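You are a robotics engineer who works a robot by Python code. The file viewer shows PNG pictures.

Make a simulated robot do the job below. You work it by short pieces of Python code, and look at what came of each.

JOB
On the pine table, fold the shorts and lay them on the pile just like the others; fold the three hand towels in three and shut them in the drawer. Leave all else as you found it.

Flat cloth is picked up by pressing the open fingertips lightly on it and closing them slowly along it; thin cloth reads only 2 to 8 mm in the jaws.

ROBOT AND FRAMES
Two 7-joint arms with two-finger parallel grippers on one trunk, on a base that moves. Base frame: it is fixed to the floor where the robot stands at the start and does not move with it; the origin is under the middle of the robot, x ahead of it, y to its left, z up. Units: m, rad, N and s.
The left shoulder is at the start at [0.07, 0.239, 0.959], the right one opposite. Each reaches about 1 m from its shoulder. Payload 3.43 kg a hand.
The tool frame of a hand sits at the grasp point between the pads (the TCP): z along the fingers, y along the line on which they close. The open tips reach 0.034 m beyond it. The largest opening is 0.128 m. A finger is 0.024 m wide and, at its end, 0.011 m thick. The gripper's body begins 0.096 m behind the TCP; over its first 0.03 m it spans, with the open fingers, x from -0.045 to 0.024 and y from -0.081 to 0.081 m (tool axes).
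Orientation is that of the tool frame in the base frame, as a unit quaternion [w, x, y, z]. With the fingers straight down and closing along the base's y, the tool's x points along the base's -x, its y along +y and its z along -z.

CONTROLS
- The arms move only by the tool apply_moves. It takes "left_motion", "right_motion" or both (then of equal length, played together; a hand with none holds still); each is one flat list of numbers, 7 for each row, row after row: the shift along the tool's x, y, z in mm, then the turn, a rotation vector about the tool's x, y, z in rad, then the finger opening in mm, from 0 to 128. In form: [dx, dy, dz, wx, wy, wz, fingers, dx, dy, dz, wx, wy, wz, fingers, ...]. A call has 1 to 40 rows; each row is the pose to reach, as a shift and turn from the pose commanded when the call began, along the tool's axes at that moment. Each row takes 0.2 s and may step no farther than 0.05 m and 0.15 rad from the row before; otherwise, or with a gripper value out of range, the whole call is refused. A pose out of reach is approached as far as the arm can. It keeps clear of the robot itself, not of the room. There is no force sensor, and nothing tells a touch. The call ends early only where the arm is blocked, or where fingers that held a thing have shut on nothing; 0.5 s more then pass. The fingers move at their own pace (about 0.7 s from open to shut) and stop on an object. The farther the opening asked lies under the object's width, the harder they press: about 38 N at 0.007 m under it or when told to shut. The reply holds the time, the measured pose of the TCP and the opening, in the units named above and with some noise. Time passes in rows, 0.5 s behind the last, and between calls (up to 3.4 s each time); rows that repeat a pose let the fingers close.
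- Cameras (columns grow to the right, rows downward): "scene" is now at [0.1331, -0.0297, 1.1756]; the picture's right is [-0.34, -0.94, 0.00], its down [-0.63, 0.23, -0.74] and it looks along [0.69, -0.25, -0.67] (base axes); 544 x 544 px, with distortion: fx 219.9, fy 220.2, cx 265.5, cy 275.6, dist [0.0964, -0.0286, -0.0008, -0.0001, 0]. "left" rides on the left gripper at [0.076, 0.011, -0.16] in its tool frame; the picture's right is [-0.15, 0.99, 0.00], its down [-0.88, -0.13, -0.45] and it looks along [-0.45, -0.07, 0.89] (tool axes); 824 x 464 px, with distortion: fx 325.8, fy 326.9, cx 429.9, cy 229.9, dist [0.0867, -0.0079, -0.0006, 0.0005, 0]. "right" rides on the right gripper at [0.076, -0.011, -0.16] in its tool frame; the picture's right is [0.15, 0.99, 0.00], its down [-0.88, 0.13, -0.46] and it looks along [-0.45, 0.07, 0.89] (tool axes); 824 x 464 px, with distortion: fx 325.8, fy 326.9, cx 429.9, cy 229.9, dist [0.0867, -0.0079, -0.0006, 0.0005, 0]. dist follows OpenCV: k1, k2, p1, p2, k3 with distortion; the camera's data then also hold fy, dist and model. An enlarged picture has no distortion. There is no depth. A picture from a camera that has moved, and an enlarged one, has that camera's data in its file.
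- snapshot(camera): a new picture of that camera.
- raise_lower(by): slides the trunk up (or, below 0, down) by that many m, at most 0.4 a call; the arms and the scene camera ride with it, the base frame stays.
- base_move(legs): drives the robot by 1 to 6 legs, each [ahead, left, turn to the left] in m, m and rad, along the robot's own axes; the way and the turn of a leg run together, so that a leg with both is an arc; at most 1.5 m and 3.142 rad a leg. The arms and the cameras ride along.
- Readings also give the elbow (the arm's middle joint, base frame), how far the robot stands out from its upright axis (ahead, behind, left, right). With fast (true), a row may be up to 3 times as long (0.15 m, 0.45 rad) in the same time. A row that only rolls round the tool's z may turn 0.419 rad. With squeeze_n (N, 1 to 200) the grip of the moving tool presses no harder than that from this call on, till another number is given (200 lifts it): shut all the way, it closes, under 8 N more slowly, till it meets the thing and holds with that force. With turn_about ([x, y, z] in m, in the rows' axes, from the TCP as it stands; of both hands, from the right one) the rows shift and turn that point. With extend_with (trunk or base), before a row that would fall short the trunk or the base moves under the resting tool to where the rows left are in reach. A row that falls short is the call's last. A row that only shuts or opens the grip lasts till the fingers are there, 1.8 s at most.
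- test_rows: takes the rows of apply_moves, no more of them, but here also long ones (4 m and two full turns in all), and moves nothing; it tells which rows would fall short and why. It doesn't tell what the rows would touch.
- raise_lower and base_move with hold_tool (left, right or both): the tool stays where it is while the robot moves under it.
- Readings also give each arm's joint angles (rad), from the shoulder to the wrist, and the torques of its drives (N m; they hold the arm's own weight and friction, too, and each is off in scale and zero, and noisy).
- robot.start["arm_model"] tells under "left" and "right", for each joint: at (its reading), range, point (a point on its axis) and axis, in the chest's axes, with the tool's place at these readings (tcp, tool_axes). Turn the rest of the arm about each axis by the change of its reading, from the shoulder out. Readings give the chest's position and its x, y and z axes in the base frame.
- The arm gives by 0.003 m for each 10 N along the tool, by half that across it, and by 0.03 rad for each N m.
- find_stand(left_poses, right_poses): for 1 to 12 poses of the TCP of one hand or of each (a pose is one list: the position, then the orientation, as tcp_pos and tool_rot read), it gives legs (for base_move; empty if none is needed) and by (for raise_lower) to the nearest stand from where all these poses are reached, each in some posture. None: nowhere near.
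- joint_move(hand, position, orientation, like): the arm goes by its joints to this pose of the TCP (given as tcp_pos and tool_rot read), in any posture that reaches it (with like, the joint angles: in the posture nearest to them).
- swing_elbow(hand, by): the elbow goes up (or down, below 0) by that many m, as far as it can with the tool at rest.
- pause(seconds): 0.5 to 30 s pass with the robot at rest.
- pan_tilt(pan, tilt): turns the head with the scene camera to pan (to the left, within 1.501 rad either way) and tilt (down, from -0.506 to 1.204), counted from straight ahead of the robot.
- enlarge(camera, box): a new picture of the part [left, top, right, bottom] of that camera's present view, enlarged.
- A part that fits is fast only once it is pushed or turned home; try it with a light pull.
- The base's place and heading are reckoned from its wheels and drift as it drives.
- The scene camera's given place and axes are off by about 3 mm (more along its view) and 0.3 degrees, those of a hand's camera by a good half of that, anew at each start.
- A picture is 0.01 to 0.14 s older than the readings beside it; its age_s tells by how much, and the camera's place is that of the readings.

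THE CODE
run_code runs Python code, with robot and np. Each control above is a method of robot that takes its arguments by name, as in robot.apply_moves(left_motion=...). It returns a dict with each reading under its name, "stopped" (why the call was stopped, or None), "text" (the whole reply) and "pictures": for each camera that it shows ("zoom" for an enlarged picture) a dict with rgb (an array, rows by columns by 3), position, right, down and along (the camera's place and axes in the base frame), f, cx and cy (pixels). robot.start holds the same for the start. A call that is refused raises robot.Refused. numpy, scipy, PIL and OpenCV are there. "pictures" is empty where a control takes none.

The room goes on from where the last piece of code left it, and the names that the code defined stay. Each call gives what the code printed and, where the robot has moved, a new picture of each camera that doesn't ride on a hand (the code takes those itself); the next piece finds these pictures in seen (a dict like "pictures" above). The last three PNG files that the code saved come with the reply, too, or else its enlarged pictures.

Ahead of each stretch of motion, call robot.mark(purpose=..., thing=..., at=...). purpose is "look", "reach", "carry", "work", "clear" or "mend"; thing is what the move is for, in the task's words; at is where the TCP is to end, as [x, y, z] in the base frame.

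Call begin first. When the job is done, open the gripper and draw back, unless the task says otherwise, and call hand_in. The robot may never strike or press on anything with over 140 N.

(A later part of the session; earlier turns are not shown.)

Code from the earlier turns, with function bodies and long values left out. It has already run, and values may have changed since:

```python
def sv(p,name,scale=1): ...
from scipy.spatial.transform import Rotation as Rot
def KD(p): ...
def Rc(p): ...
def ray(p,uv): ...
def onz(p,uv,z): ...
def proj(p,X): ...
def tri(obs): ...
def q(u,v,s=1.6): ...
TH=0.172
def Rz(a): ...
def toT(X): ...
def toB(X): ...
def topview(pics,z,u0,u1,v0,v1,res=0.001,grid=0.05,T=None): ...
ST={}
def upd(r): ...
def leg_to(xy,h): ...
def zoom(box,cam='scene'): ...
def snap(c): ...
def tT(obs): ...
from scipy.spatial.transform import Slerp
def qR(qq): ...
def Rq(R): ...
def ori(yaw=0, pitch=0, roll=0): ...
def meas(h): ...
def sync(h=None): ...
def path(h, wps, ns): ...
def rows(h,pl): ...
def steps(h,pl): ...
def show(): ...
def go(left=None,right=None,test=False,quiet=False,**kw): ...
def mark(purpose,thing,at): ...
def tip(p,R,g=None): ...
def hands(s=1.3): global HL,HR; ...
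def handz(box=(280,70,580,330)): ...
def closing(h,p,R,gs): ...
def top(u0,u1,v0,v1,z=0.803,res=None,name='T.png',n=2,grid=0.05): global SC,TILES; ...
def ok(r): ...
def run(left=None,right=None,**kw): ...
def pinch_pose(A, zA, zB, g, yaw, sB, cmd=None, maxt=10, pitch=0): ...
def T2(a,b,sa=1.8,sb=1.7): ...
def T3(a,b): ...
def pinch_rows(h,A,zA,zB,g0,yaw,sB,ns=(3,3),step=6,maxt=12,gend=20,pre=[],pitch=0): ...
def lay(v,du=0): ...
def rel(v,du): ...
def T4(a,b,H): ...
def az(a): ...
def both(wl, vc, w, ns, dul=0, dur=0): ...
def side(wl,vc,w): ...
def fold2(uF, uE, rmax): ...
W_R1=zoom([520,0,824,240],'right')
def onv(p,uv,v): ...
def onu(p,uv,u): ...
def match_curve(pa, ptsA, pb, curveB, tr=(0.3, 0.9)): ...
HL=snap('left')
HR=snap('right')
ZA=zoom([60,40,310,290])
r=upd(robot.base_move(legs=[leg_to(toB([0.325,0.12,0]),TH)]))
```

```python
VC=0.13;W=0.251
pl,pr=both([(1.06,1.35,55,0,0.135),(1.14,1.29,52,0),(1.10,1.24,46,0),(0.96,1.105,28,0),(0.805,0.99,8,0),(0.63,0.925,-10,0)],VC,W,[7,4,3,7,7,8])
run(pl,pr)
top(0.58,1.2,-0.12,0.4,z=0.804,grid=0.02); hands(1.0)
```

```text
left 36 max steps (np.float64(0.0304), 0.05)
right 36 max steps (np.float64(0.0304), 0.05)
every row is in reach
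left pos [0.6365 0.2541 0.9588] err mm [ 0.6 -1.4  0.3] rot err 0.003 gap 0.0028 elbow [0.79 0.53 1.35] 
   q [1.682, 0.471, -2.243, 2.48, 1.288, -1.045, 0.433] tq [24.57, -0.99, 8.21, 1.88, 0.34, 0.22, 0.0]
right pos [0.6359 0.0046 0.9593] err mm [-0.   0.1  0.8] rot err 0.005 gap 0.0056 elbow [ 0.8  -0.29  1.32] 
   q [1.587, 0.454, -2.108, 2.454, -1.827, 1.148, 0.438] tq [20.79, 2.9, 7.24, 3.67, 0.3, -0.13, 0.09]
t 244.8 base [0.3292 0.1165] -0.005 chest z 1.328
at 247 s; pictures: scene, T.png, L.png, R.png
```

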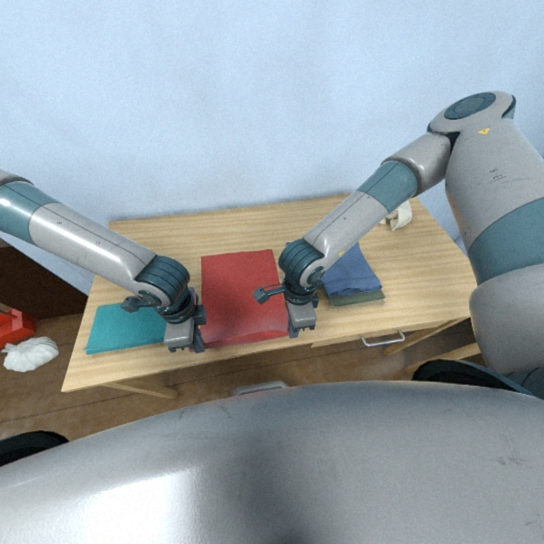

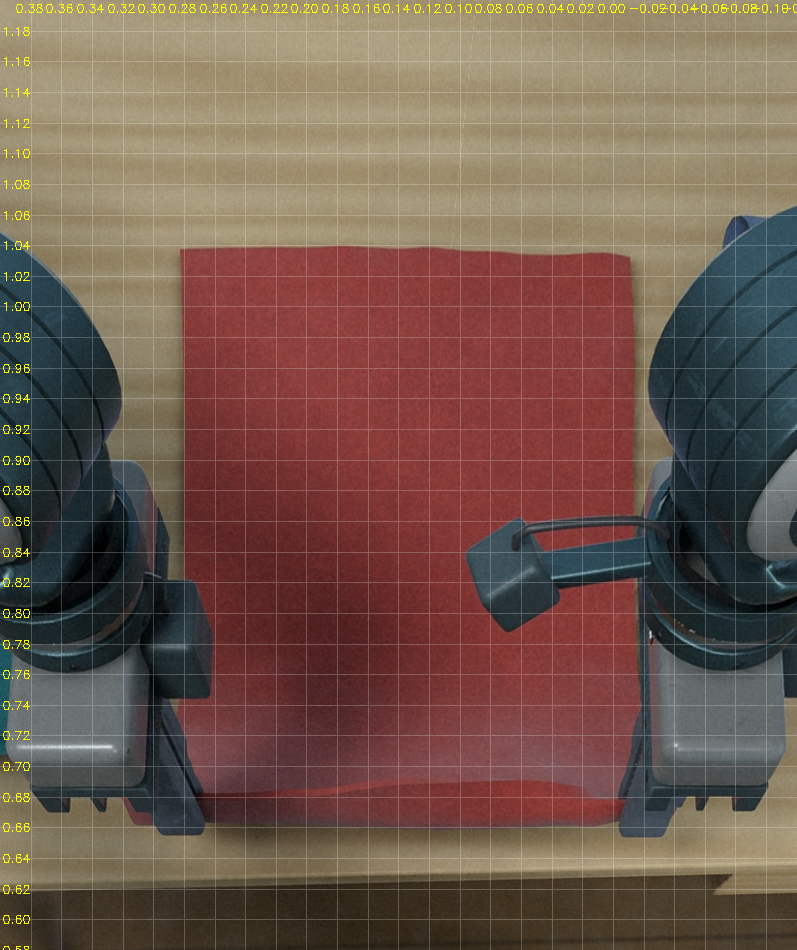

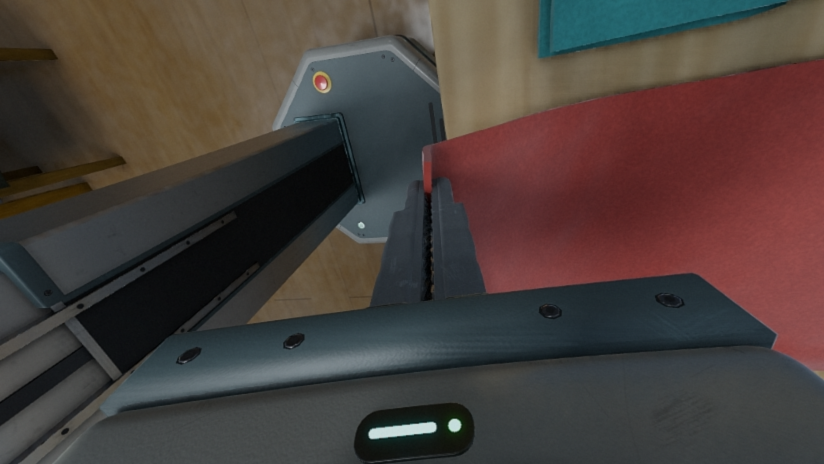

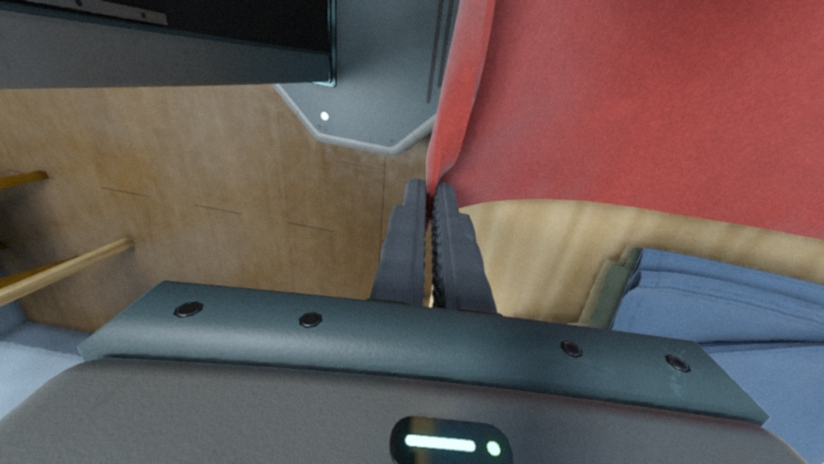

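```python
mark('work','red hand towel',[0.84,0.13,0.853])
pl,pr=both([(0.69,0.912,-14,0),(0.757,0.886,-22,0),(0.803,0.85,-30,0),(0.819,0.826,-35,0)],VC,W,[4,4,4,3],dul=0.007)
run(pl,pr,quiet=True)
print(ST['left_finger_gap'],ST['right_finger_gap'])
mark('clear','red hand towel',[1.02,0.135,0.875])
wl=[(0.821,0.827,-35,30),(0.821,0.827,-35,30),(0.828,0.827,-33,30),(0.839,0.825,-30,30),(0.852,0.822,-26,30),(0.866,0.819,-21,30),(0.882,0.817,-16,30),(0.90,0.823,-12,30),(0.925,0.835,-8,32),(0.953,0.845,-5,36),(0.983,0.848,-4,42),(1.008,0.845,-3,46),(1.023,0.84,-3,48)]
pl,pr=side(wl,VC,W)
pl=[(p+[0.006*max(0,1-i/12),0.009*max(0,(i-7)/5),0],R,g) for i,(p,R,g) in enumerate(pl)]
run(pl,pr)
top(0.62,1.12,-0.08,0.35,z=0.806,grid=0.02); hands(1.0)
```

```text
left 15 max steps (np.float64(0.02), 0.035)
right 15 max steps (np.float64(0.0201), 0.035)
every row is in reach
0.0028 0.0056
left 13 max steps (np.float64(0.0291), 0.087)
right 13 max steps (np.float64(0.0296), 0.087)
every row is in reach
left pos [1.0256 0.2638 0.8742] err mm [ 0.8 -0.7  0.2] rot err 0.004 gap 0.0487 elbow [0.81 0.46 1.28] 
   q [1.492, 0.312, -2.091, 1.171, 1.765, -1.077, -0.754] tq [34.68, -0.6, 9.55, -1.92, 0.1, 0.14, -0.02]
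right pos [1.0242 0.0051 0.8734] err mm [-0.6  0.6 -0.6] rot err 0.004 gap 0.0484 elbow [ 0.82 -0.2   1.27] 
   q [1.459, 0.258, -2.03, 1.14, -1.415, 1.115, -0.714] tq [29.44, 2.93, 8.09, -0.52, 0.02, -0.13, 0.05]
t 254.2 base [0.3292 0.1165] -0.005 chest z 1.3285
at 254 s; pictures: scene, T.png, L.png, R.png
```

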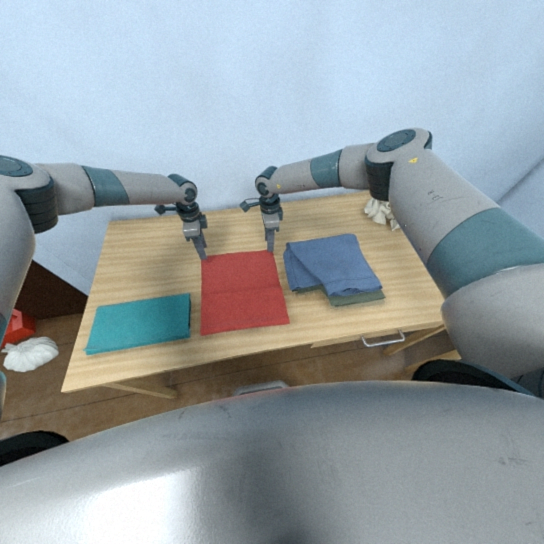

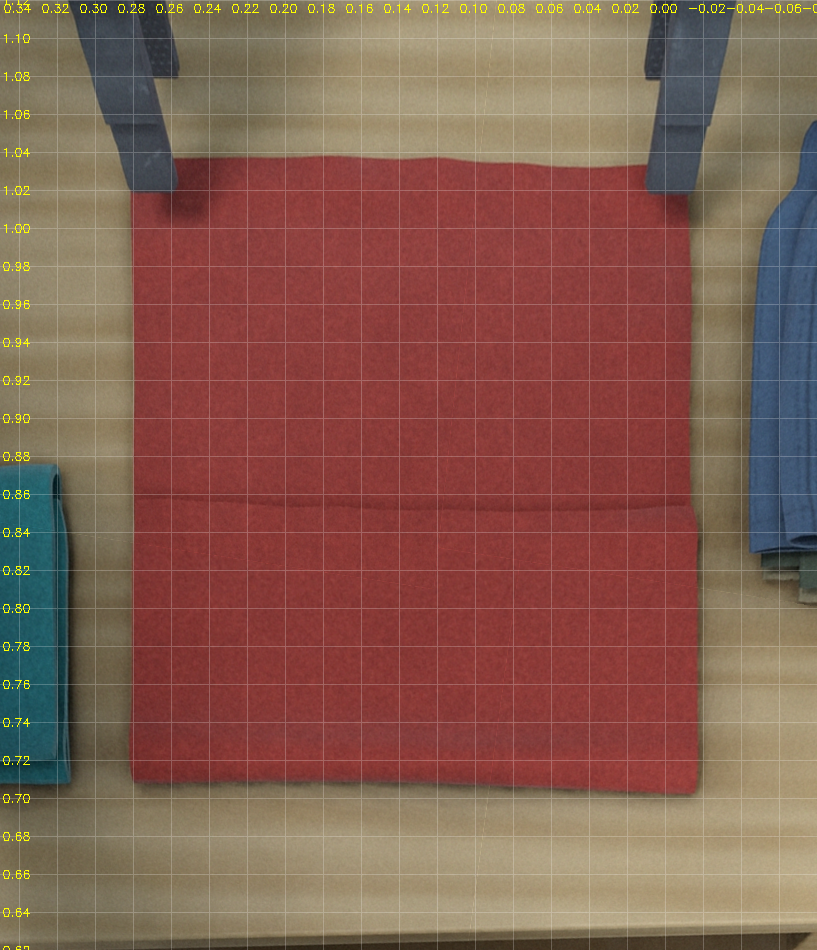

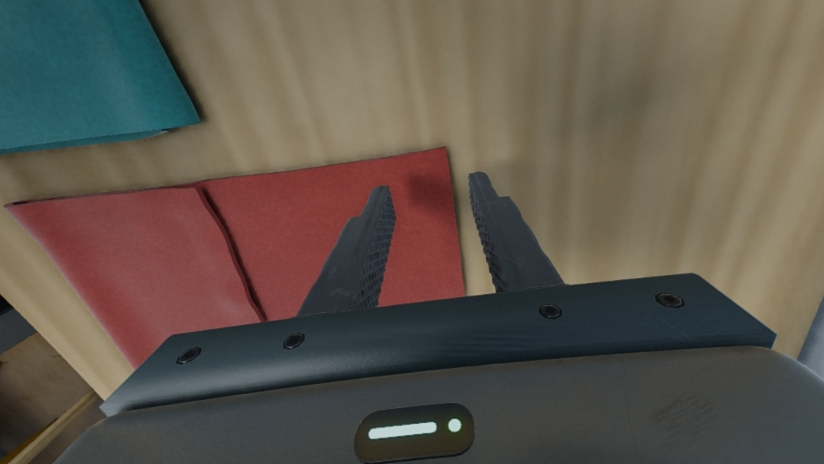

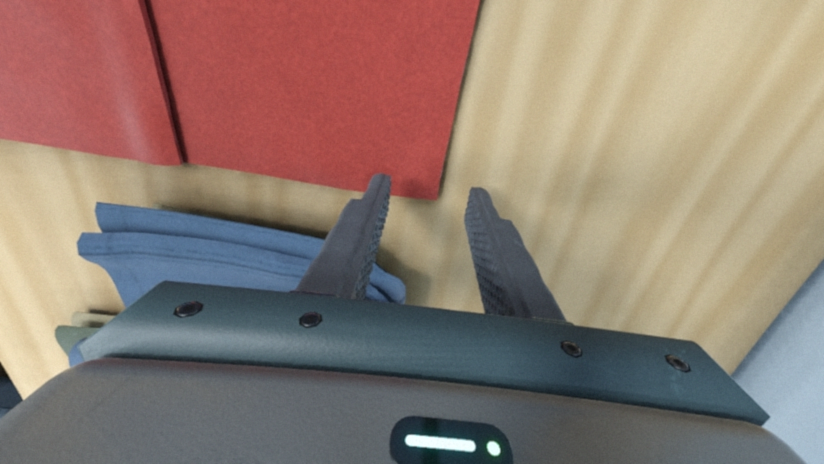

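```python
cl=toT(onz(HL,[(446,147)],0.804))[0]; cr=toT(onz(HR,[(437,199)],0.804))[0]; print(cl,cr)
mark('reach','red hand towel',[1.003,0.135,0.836])
AL=(cl[0]-0.035,cl[1]-0.02); AR=(cr[0]-0.035,cr[1]+0.02)
pl=pinch_rows('left',AL,0.8015,0.7995,48,-90,1,ns=(1,3),gend=16,step=5,maxt=6)
pr=pinch_rows('right',AR,0.8015,0.7995,48,-90,1,ns=(1,3),gend=16,step=5,maxt=6)
run(pl,pr,quiet=True); print(ST['left_finger_gap'],ST['right_finger_gap'])
if min(ST['left_finger_gap'],ST['right_finger_gap'])>0.003:
    VC=(AL[1]+AR[1])/2-0.001; W=AL[1]-AR[1]
    mark('work','red hand towel',[0.72,VC,0.86])
    a,b=fold2(0.866,0.702,34)
    pl,pr=both(a,VC,W,[3]*6,dul=0.002,dur=-0.002); sl,sr=side(b,VC,W)
    if ok(go(pl+sl,pr+sr,test=True)):
        go(pl,pr,quiet=True); print(ST['left_finger_gap'],ST['right_finger_gap'])
        mark('clear','red hand towel',[0.69,VC,0.924])
        run(sl,sr)
top(0.62,1.0,-0.08,0.35,z=0.812,grid=0.02); hands(1.0)
```

```text
[1.0373 0.2854 0.804 ] [ 1.027  -0.0083  0.804 ]
left 13 max steps (np.float64(0.0197), 0.018)
right 13 max steps (np.float64(0.0221), 0.018)
every row is in reach
0.0062 0.0087
left 28 max steps (np.float64(0.0336), 0.107)
right 28 max steps (np.float64(0.0336), 0.107)
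every row is in reach
0.0059 0.007
left 10 max steps (np.float64(0.0336), 0.107)
right 10 max steps (np.float64(0.0336), 0.107)
every row is in reach
left pos [0.6898 0.2635 0.9243] err mm [ 0.4 -0.9  0.4] rot err 0.005 gap 0.0339 elbow [0.76 0.58 1.27] 
   q [1.447, 0.614, -2.03, 2.374, 1.168, -1.274, 0.262] tq [24.81, 0.99, 8.96, 2.05, 0.27, 0.09, -0.13]
right pos [0.689  0.0105 0.9247] err mm [-0.4 -0.2  0.8] rot err 0.006 gap 0.0342 elbow [ 0.79 -0.29  1.3 ] 
   q [1.534, 0.454, -2.119, 2.335, -1.943, 1.169, 0.374] tq [21.6, 4.06, 7.54, 4.21, 0.12, -0.12, 0.01]
t 264.5 base [0.3292 0.1165] -0.005 chest z 1.3283
at 264 s; pictures: scene, T.png, L.png, R.png
```

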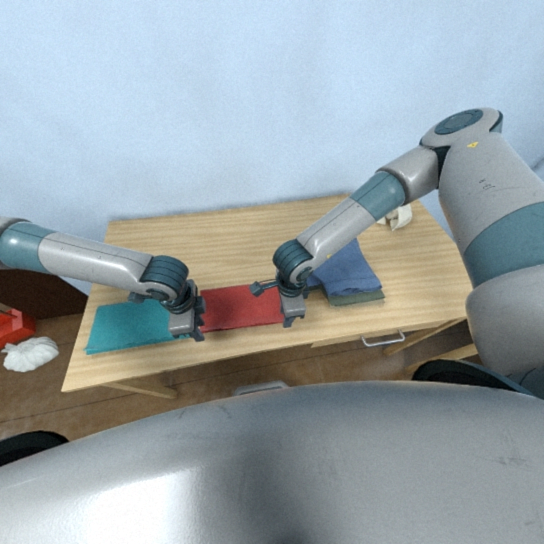

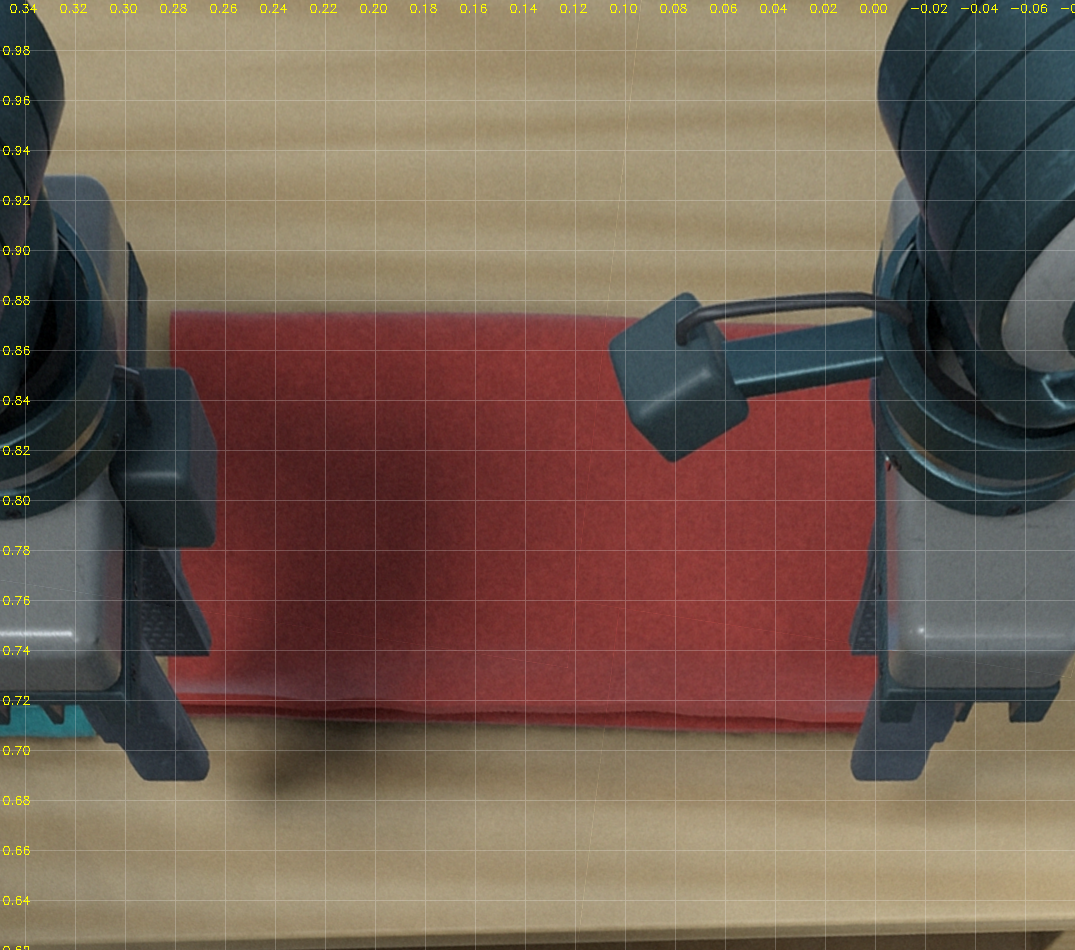

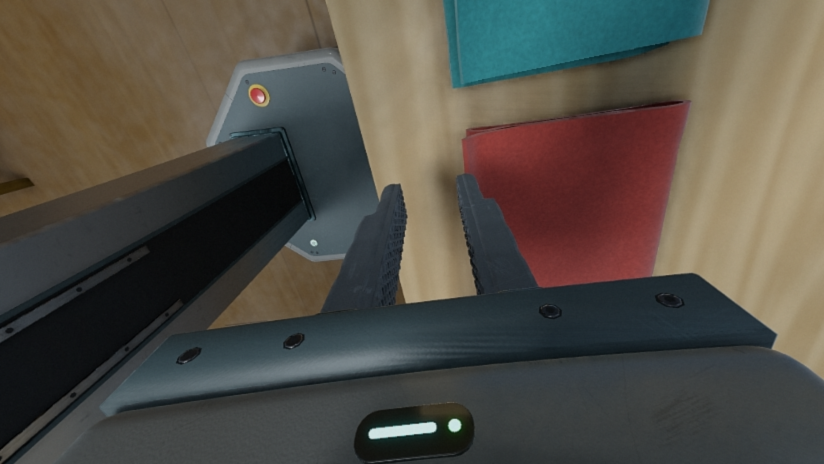

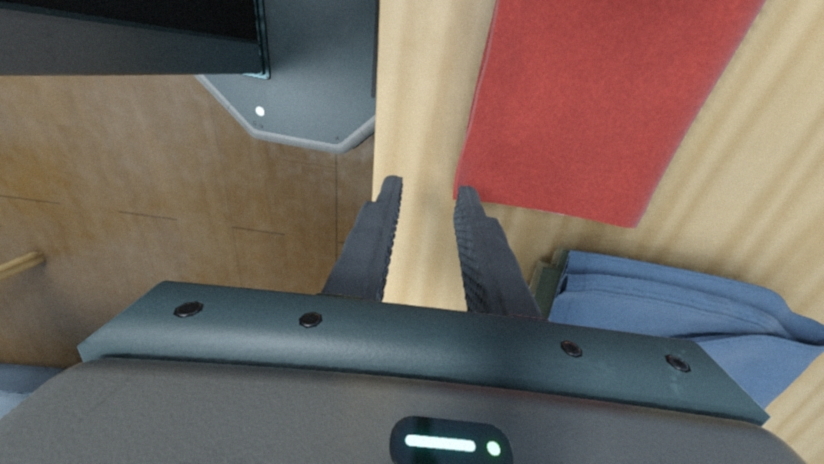

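```python
mark('reach','white hand towel',[0.95,-0.55,1.0])
pl=path('left',[tip([0.80,0.30,0.97],ori(-90),50)],[6]); pr=path('right',[tip([0.78,-0.22,0.97],ori(-90),50)],[7][:1]); pr=path('right',[tip([0.78,-0.20,0.97],ori(-90),50)],[6])
run(pl,pr,quiet=True)
r=upd(robot.base_move(legs=[leg_to(toB([0.44,-0.37,0]),TH+0.02)])); print(r['stopped']); sync(); show()
SC=snap('scene')
px=proj(SC,toB([[1.30,-0.46,0.8],[1.0,-0.72,0.8],[1.30,-0.72,0.88],[1.0,-0.46,0.8]])); print(px)
Zw=zoom(list(px.min(0))+list(px.max(0))); sv(Zw,'Z.png',1.8); sv(snap('right'),'R.png',1.2)
```

```text
left 6 max steps (np.float64(0.0235), 0.012)
right 6 max steps (np.float64(0.0405), 0.012)
every row is in reach
None
left pos [ 0.9041 -0.1765  1.0041] err mm [0. 0. 0.] rot err 0.000 gap 0.0507 elbow [0.84 0.14 1.34] 
   q [1.648, 0.726, -1.937, 2.206, 1.426, -1.285, -0.08] tq [25.71, -1.35, 11.14, 0.7, 0.03, 0.12, -0.01]
right pos [ 0.8931 -0.6757  1.0036] err mm [0. 0. 0.] rot err 0.000 gap 0.0501 elbow [ 0.75 -0.96  1.36] 
   q [1.801, 1.049, -2.143, 2.257, -1.719, 1.21, -0.374] tq [17.19, 0.46, 8.47, 2.24, 0.02, -0.17, 0.06]
t 270.4 base [ 0.4321 -0.3646] 0.016 chest z 1.3271
[[262.0197 223.059 ]
 [337.4258 271.0646]
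 [321.7167 203.0409]
 [271.6195 278.5423]]
at 270 s; pictures: scene, Z.png, R.png
```

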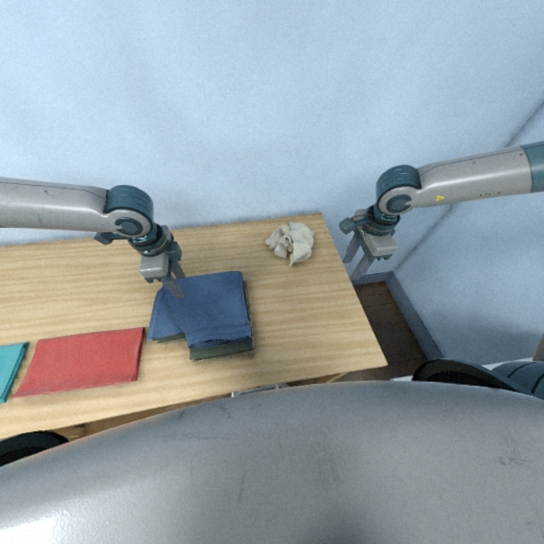

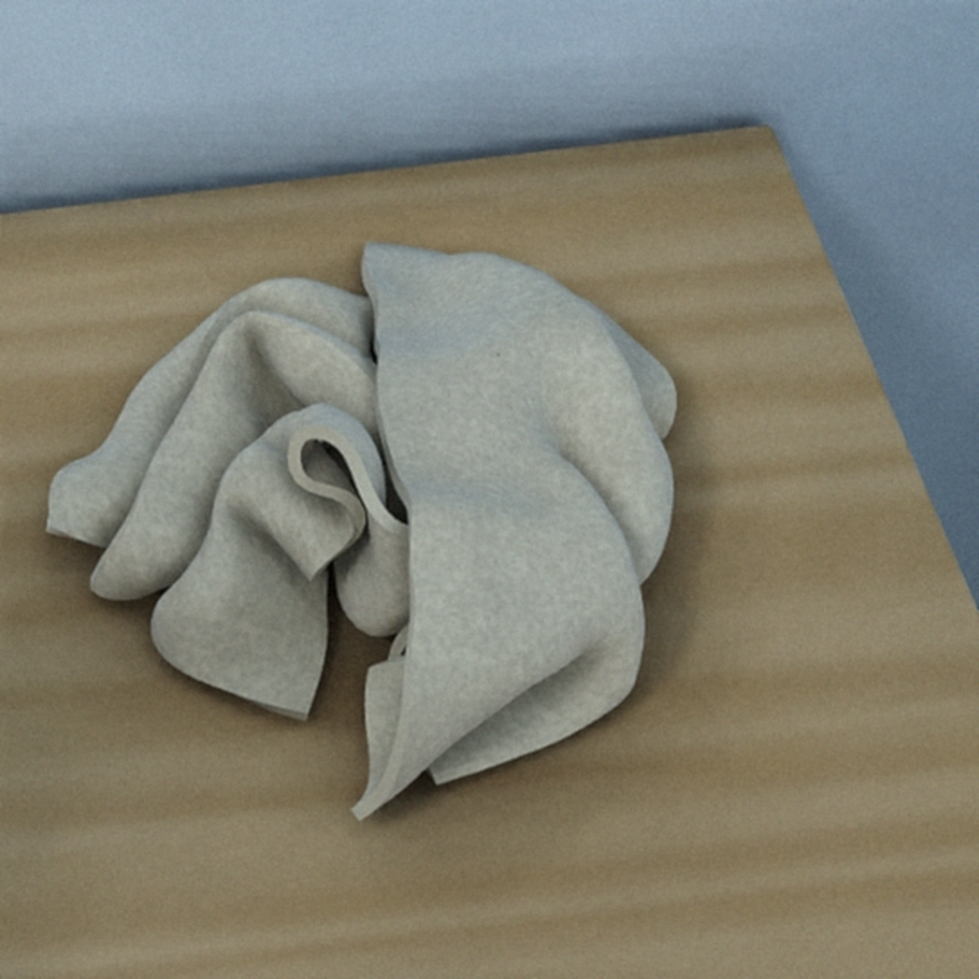

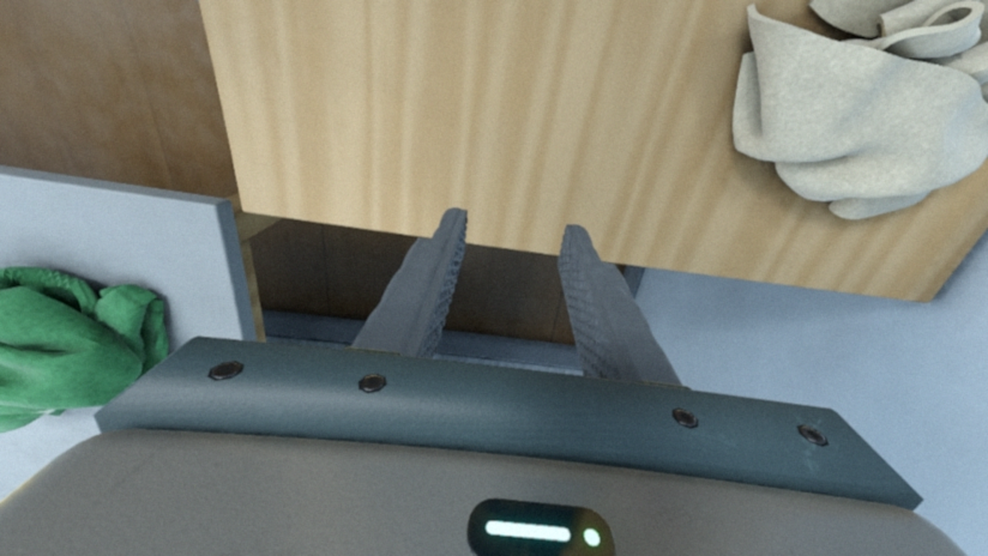

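```python
ZR=zoom([590,0,824,190],'right'); sv(ZR,'R.png',1.6)
Zw2=zoom([278,240,308,270]); sv(Zw2,'Z.png',1.6)
HR=snap('right')
print('tip',tT([(Zw,q(357,815,1.8)),(HR,q(751,7,1.2))]), tT([(Zw,q(357,815,1.8)),(W_R1,q(498,610,1.5))]))
print('kink',tT([(Zw,q(438,783,1.8)),(HR,q(745,53,1.2))]))
print('edge2 end',tT([(Zw,q(369,666,1.8)),(W_R1,q(615,430,1.5))]))
print('corner2',tT([(Zw,q(307,716,1.8)),(W_R1,q(510,452,1.5))]))
```

```text
tip (array([ 1.0381, -0.5355,  0.8159]), [0.0019, 0.0019]) (array([ 1.0411, -0.5338,  0.8132]), [0.0017, 0.0017])
kink (array([ 1.0465, -0.5617,  0.8161]), [0.0017, 0.0017])
edge2 end (array([ 1.0933, -0.5479,  0.8171]), [0.001, 0.001])
corner2 (array([ 1.0844, -0.5277,  0.8072]), [0.0008, 0.0008])
at 270 s; pictures: R.png, Z.png
```

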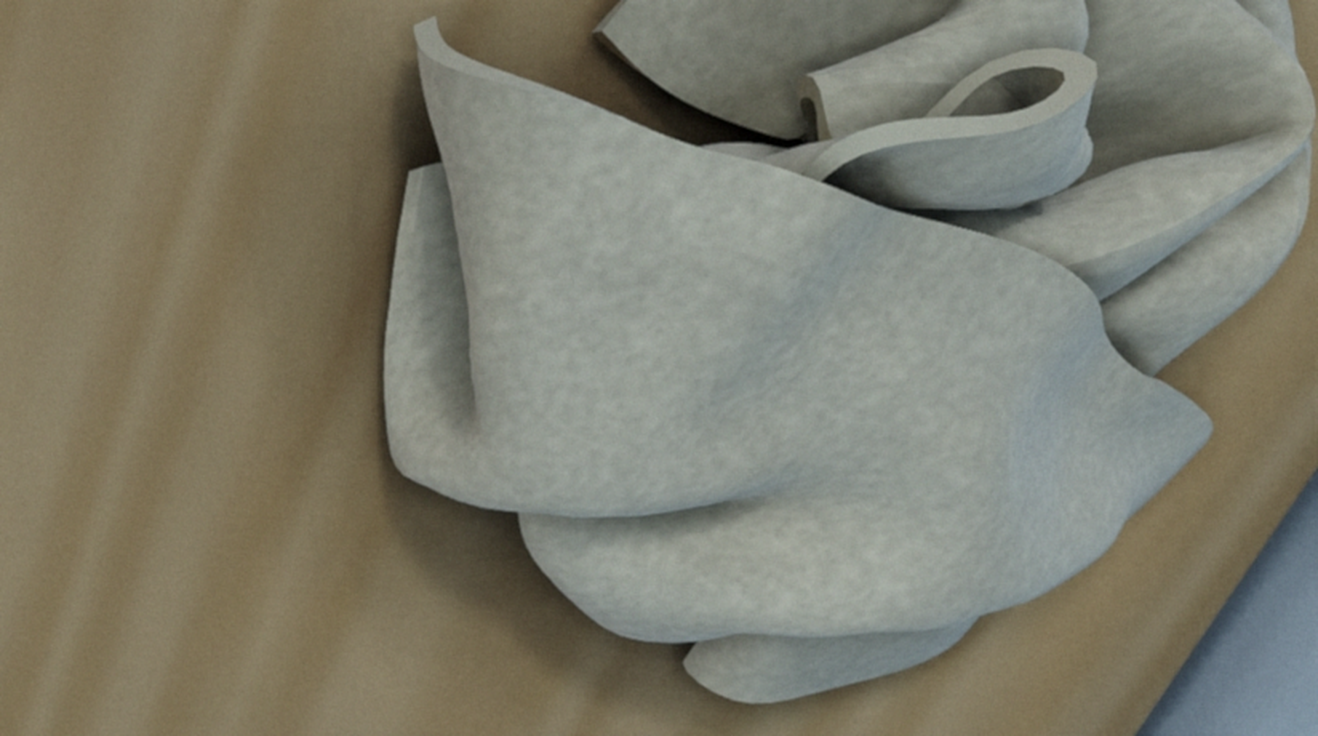

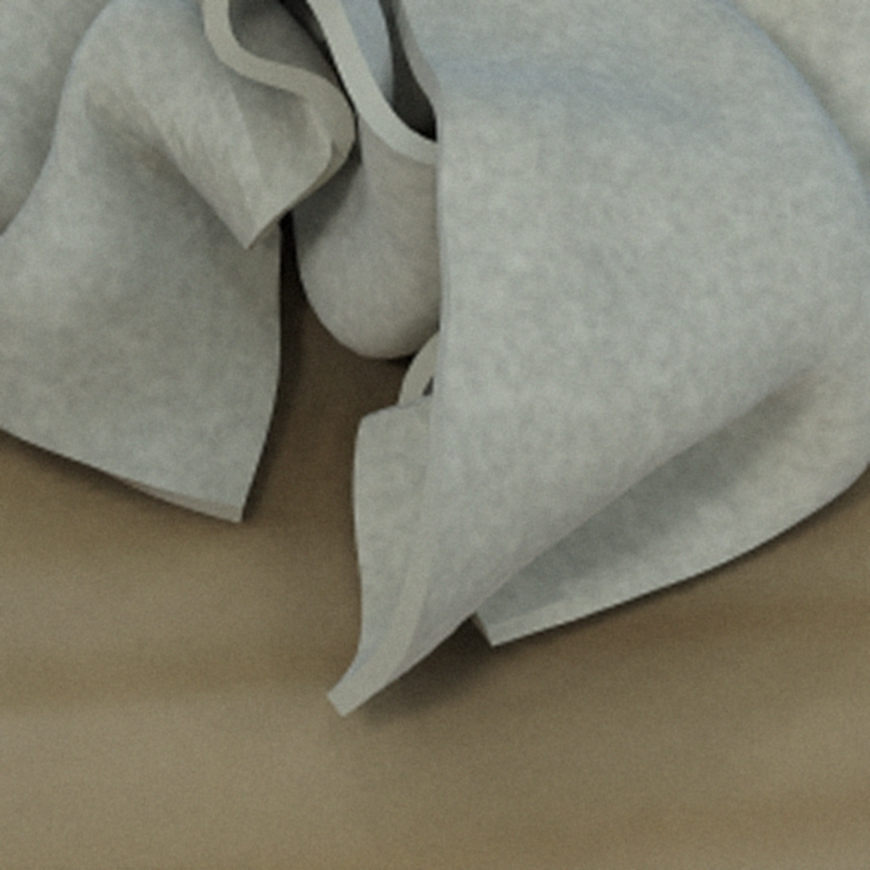

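```python
cR=[q(*p,1.6) for p in((425,20),(425,40),(445,60),(500,78),(560,95),(640,125),(720,152),(800,172),(900,212),(1000,238),(1080,280),(1105,335),(1150,378),(1212,428))]
print('top edge via ZR'); match_curve(Zw2,[q(*p,1.6) for p in((337,705),(365,680),(395,640),(418,570),(432,480),(440,400),(443,250),(440,100))],ZR,cR,tr=(0.75,1.05))
cW=[q(*p,1.5) for p in((498,610),(540,630),(590,638),(640,625),(680,590),(730,550),(790,478),(838,420),(845,320),(880,220),(930,100),(965,10))]
print('top edge via W_R1'); match_curve(Zw2,[q(*p,1.6) for p in((337,705),(365,680),(395,640),(418,570),(432,480),(440,400),(443,250))],W_R1,cW,tr=(0.75,1.05))
print('low edge'); match_curve(Zw2,[q(*p,1.6) for p in((345,675),(361,620),(356,520),(360,425))],W_R1,[q(*p,1.5) for p in((498,610),(530,560),(570,495),(615,430))],tr=(0.75,1.05))
print('Q3',tT([(Zw,q(367,243,1.8)),(ZR,q(1212,428,1.6))]))
```

```text
top edge via ZR
[ 1.0517 -0.5386  0.7985] px [278.  38.] err 0.2
[ 1.047  -0.541   0.8116] px [282.  39.] err 0.2
[ 1.0439 -0.5436  0.8259] px [292.  42.] err 0.3
[ 1.0473 -0.5466  0.8388] px [318.  50.] err 0.2
[ 1.0558 -0.5493  0.8496] px [357.  62.] err 0.2
[ 1.0659 -0.5519  0.8558] px [394.  76.] err 0.1
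[ 1.0866 -0.5555  0.8656] px [469. 100.] err 0.3
[ 1.1104 -0.5591  0.8721] px [548. 127.] err 0.4
top edge via W_R1
[ 1.0402 -0.5349  0.8157] px [341. 411.] err 0.1
[ 1.0398 -0.5385  0.8221] px [357. 418.] err 0.2
[ 1.0415 -0.5428  0.8295] px [377. 423.] err 0.2
[ 1.0467 -0.5463  0.8397] px [404. 422.] err 0.2
[ 1.0563 -0.5494  0.849 ] px [434. 410.] err 0.2
[ 1.0674 -0.5524  0.8539] px [460. 387.] err 0.1
[ 1.0891 -0.5563  0.8625] px [512. 336.] err 0.3
low edge
[ 1.0509 -0.5389  0.8079] px [349. 380.] err 0.2
[ 1.0623 -0.5438  0.806 ] px [365. 353.] err 0.2
[ 1.0782 -0.5457  0.8108] px [387. 320.] err 0.2
[ 1.093  -0.5487  0.8158] px [413. 286.] err 2.8
Q3 (array([ 1.2733, -0.583 ,  0.813 ]), [0.0032, 0.0032])
at 270 s; pictures: none, as the robot has not moved
```

```python
Rq1=ori(-90,54)
dz=Rq1.apply([0,0,1]); G=np.array([1.049,-0.565,0.824]); print(dz)
mark('reach','white hand towel',G-0.034*dz)
pl=path('left',[tip([1.02,-0.40,0.93],ori(-90,32),40),tip(G-0.055*dz,Rq1,34)],[8,8])
run(pl)
ZL=zoom([300,60,560,300],'left'); sv(ZL,'L.png',1.6); Zw2=zoom([262,232,312,282]); sv(Zw2,'Z.png',1.6)
```

```text
[ 0.     -0.809  -0.5878]
left 16 max steps (np.float64(0.0369), 0.07)
every row is in reach
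left pos [ 1.0489 -0.4931  0.8758] err mm [-0.1 -0.1 -0.5] rot err 0.003 gap 0.0347 elbow [ 0.86 -0.03  1.1 ] 
   q [1.011, 0.279, -1.501, 1.306, 1.836, -0.623, -0.997] tq [29.8, -2.16, 11.03, 2.75, 0.46, 0.46, -0.06]
right pos [ 0.893  -0.6754  1.0038] err mm [-0.1  0.3  0.2] rot err 0.002 gap 0.0501 elbow [ 0.75 -0.96  1.36] 
   q [1.803, 1.049, -2.142, 2.26, -1.717, 1.21, -0.372] tq [17.59, -0.23, 8.38, 1.63, 0.08, -0.1, -0.01]
t 274.4 base [ 0.4321 -0.3646] 0.016 chest z 1.3266
at 274 s; pictures: scene, L.png, Z.png
```

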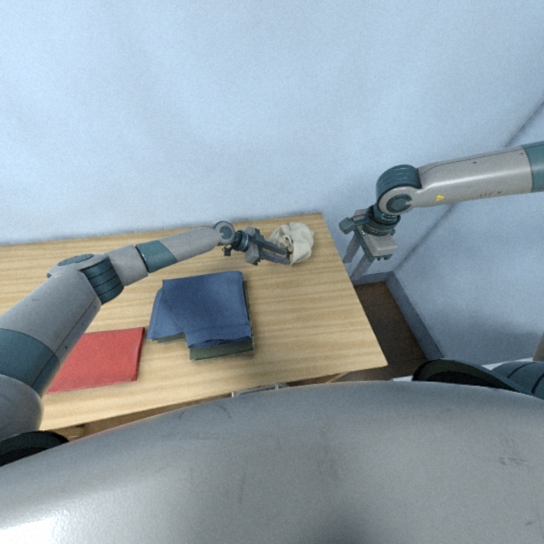

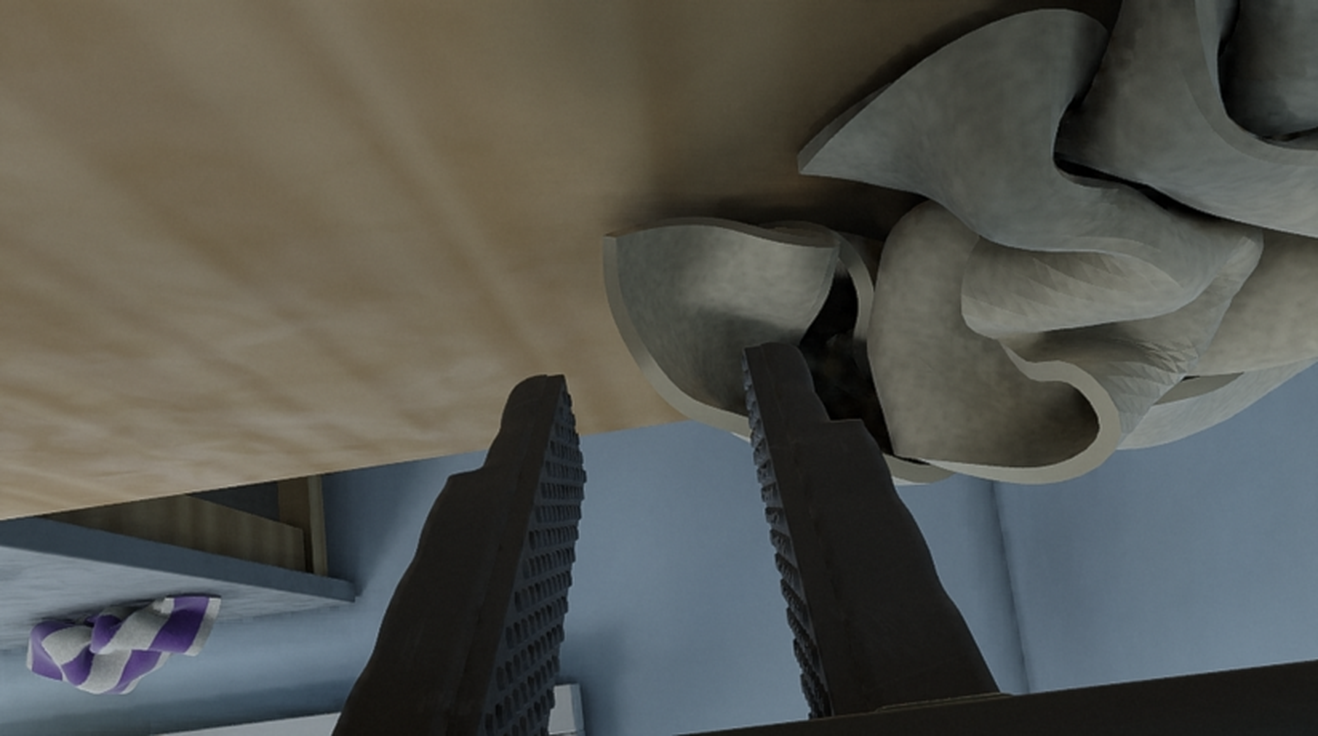

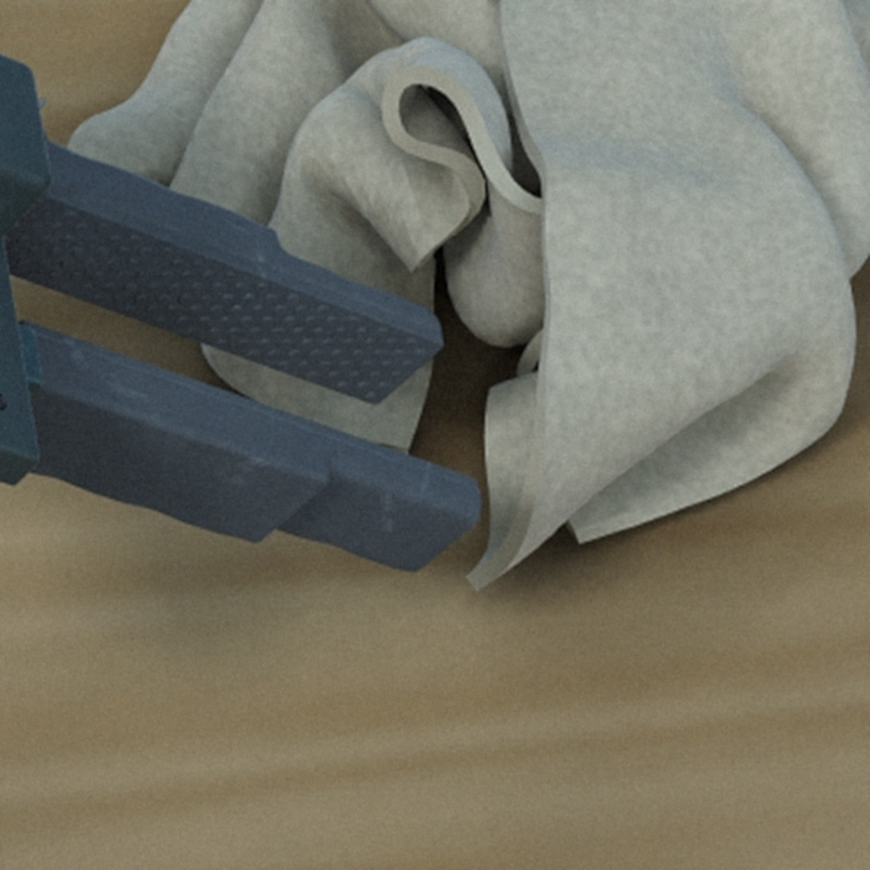

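```python
print(tT([(Zw2,q(473,584,1.6)),(ZL,q(609,237,1.6))]))
G=np.array([1.048,-0.566,0.822])
pl=path('left',[tip(G,Rq1,33)],[5])+[tip(G-[0.002,0,0],Rq1,g) for g in(22,0,0)]
run(pl)
ZL=zoom([300,60,560,300],'left'); sv(ZL,'L.png',1.4); Zw2=zoom([262,222,322,282]); sv(Zw2,'Z.png',1.5)
```

```text
(array([ 1.0435, -0.5358,  0.8091]), [0.0009, 0.0009])
left 8 max steps (np.float64(0.0114), 0.0)
every row is in reach
left pos [ 1.0455 -0.5387  0.8422] err mm [-0.5 -0.2  0.2] rot err 0.004 gap 0.0034 elbow [ 0.85 -0.09  1.08] 
   q [0.956, 0.159, -1.482, 1.159, 1.824, -0.62, -1.054] tq [30.41, -3.67, 10.41, 3.24, 0.47, 0.35, -0.03]
right pos [ 0.8931 -0.6755  1.0038] err mm [-0.1  0.2  0.2] rot err 0.002 gap 0.0501 elbow [ 0.75 -0.96  1.36] 
   q [1.803, 1.047, -2.142, 2.26, -1.717, 1.21, -0.372] tq [17.63, 0.09, 8.33, 1.75, 0.03, -0.13, 0.05]
t 282.0 base [ 0.4321 -0.3646] 0.016 chest z 1.3266
at 282 s; pictures: scene, L.png, Z.png
```

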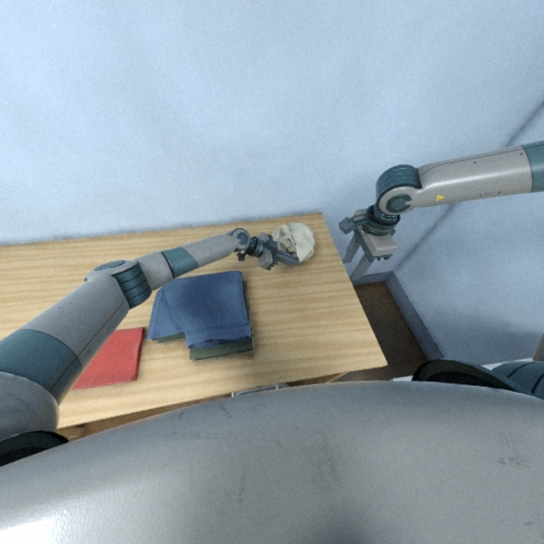

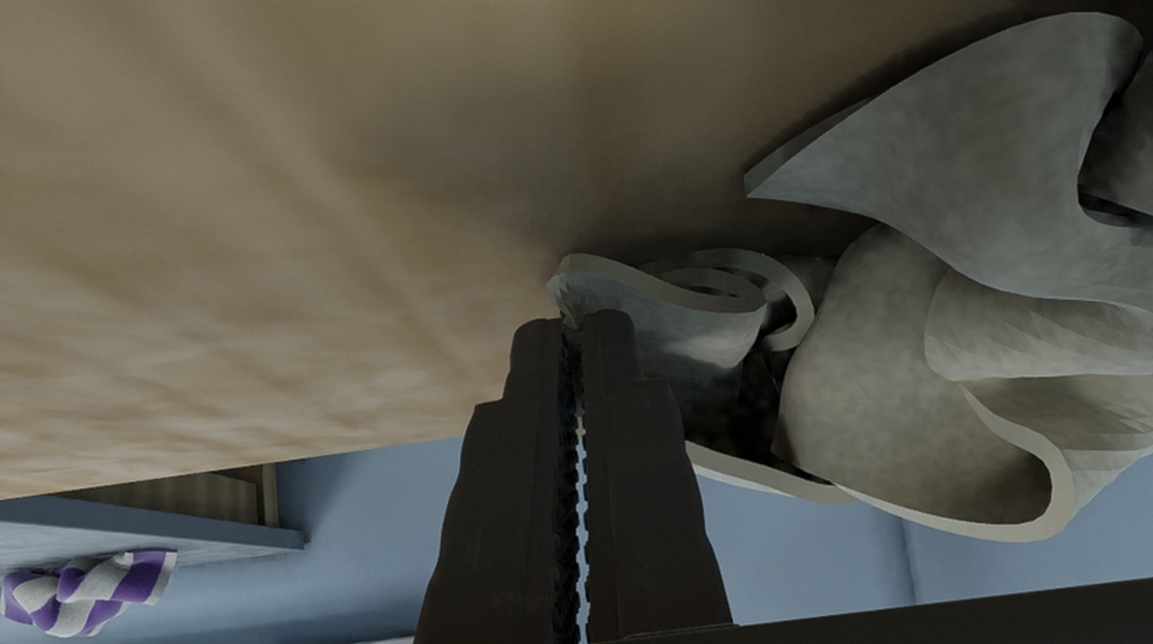

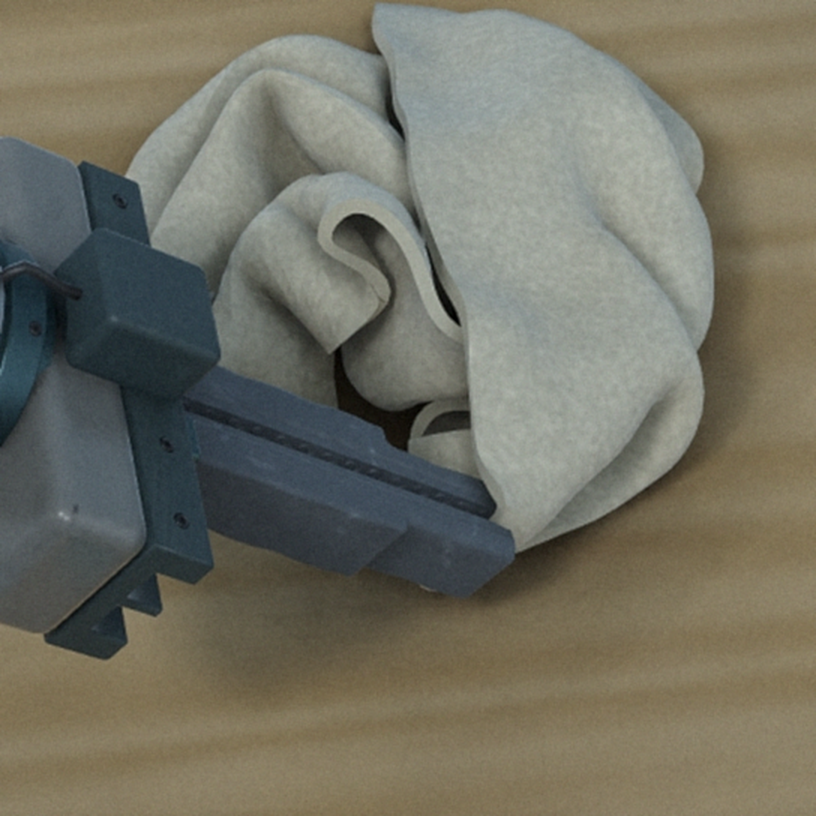

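```python
mark('work','white hand towel',[0.74,-0.48,0.895])
Rd=ori(0,0,-48)
sl=Slerp([0,1],Rot.concatenate([Rq1,Rd]))
pl=path('left',[tip([1.03,-0.56,0.875],sl(0.2),0),tip([0.92,-0.535,0.895],sl(0.65),0),tip([0.745,-0.505,0.875],Rd,0)],[4,7,9])
run(pl)
top(0.66,1.32,-0.78,-0.33,z=0.806,grid=0.02); Zw2=zoom([250,215,350,330]); sv(Zw2,'Z.png',1.8); HR=snap('right'); sv(HR,'R.png',1.2)
```

```text
left 20 max steps (np.float64(0.0219), 0.101)
every row is in reach
left pos [ 0.7445 -0.4794  0.8987] err mm [-0.5  0.3  0.9] rot err 0.001 gap 0.0034 elbow [0.75 0.03 1.02] 
   q [0.693, 0.447, -1.538, 2.236, 0.625, -0.923, 1.695] tq [18.75, 0.03, 7.7, 5.41, 0.2, 0.75, 0.06]
right pos [ 0.893  -0.6756  1.0035] err mm [-0.1  0.1 -0.1] rot err 0.000 gap 0.0501 elbow [ 0.75 -0.96  1.36] 
   q [1.801, 1.047, -2.143, 2.255, -1.717, 1.208, -0.375] tq [17.87, -0.27, 8.63, 1.75, 0.11, -0.06, 0.0]
t 286.7 base [ 0.4321 -0.3646] 0.016 chest z 1.3272
at 287 s; pictures: scene, T.png, Z.png, R.png
```

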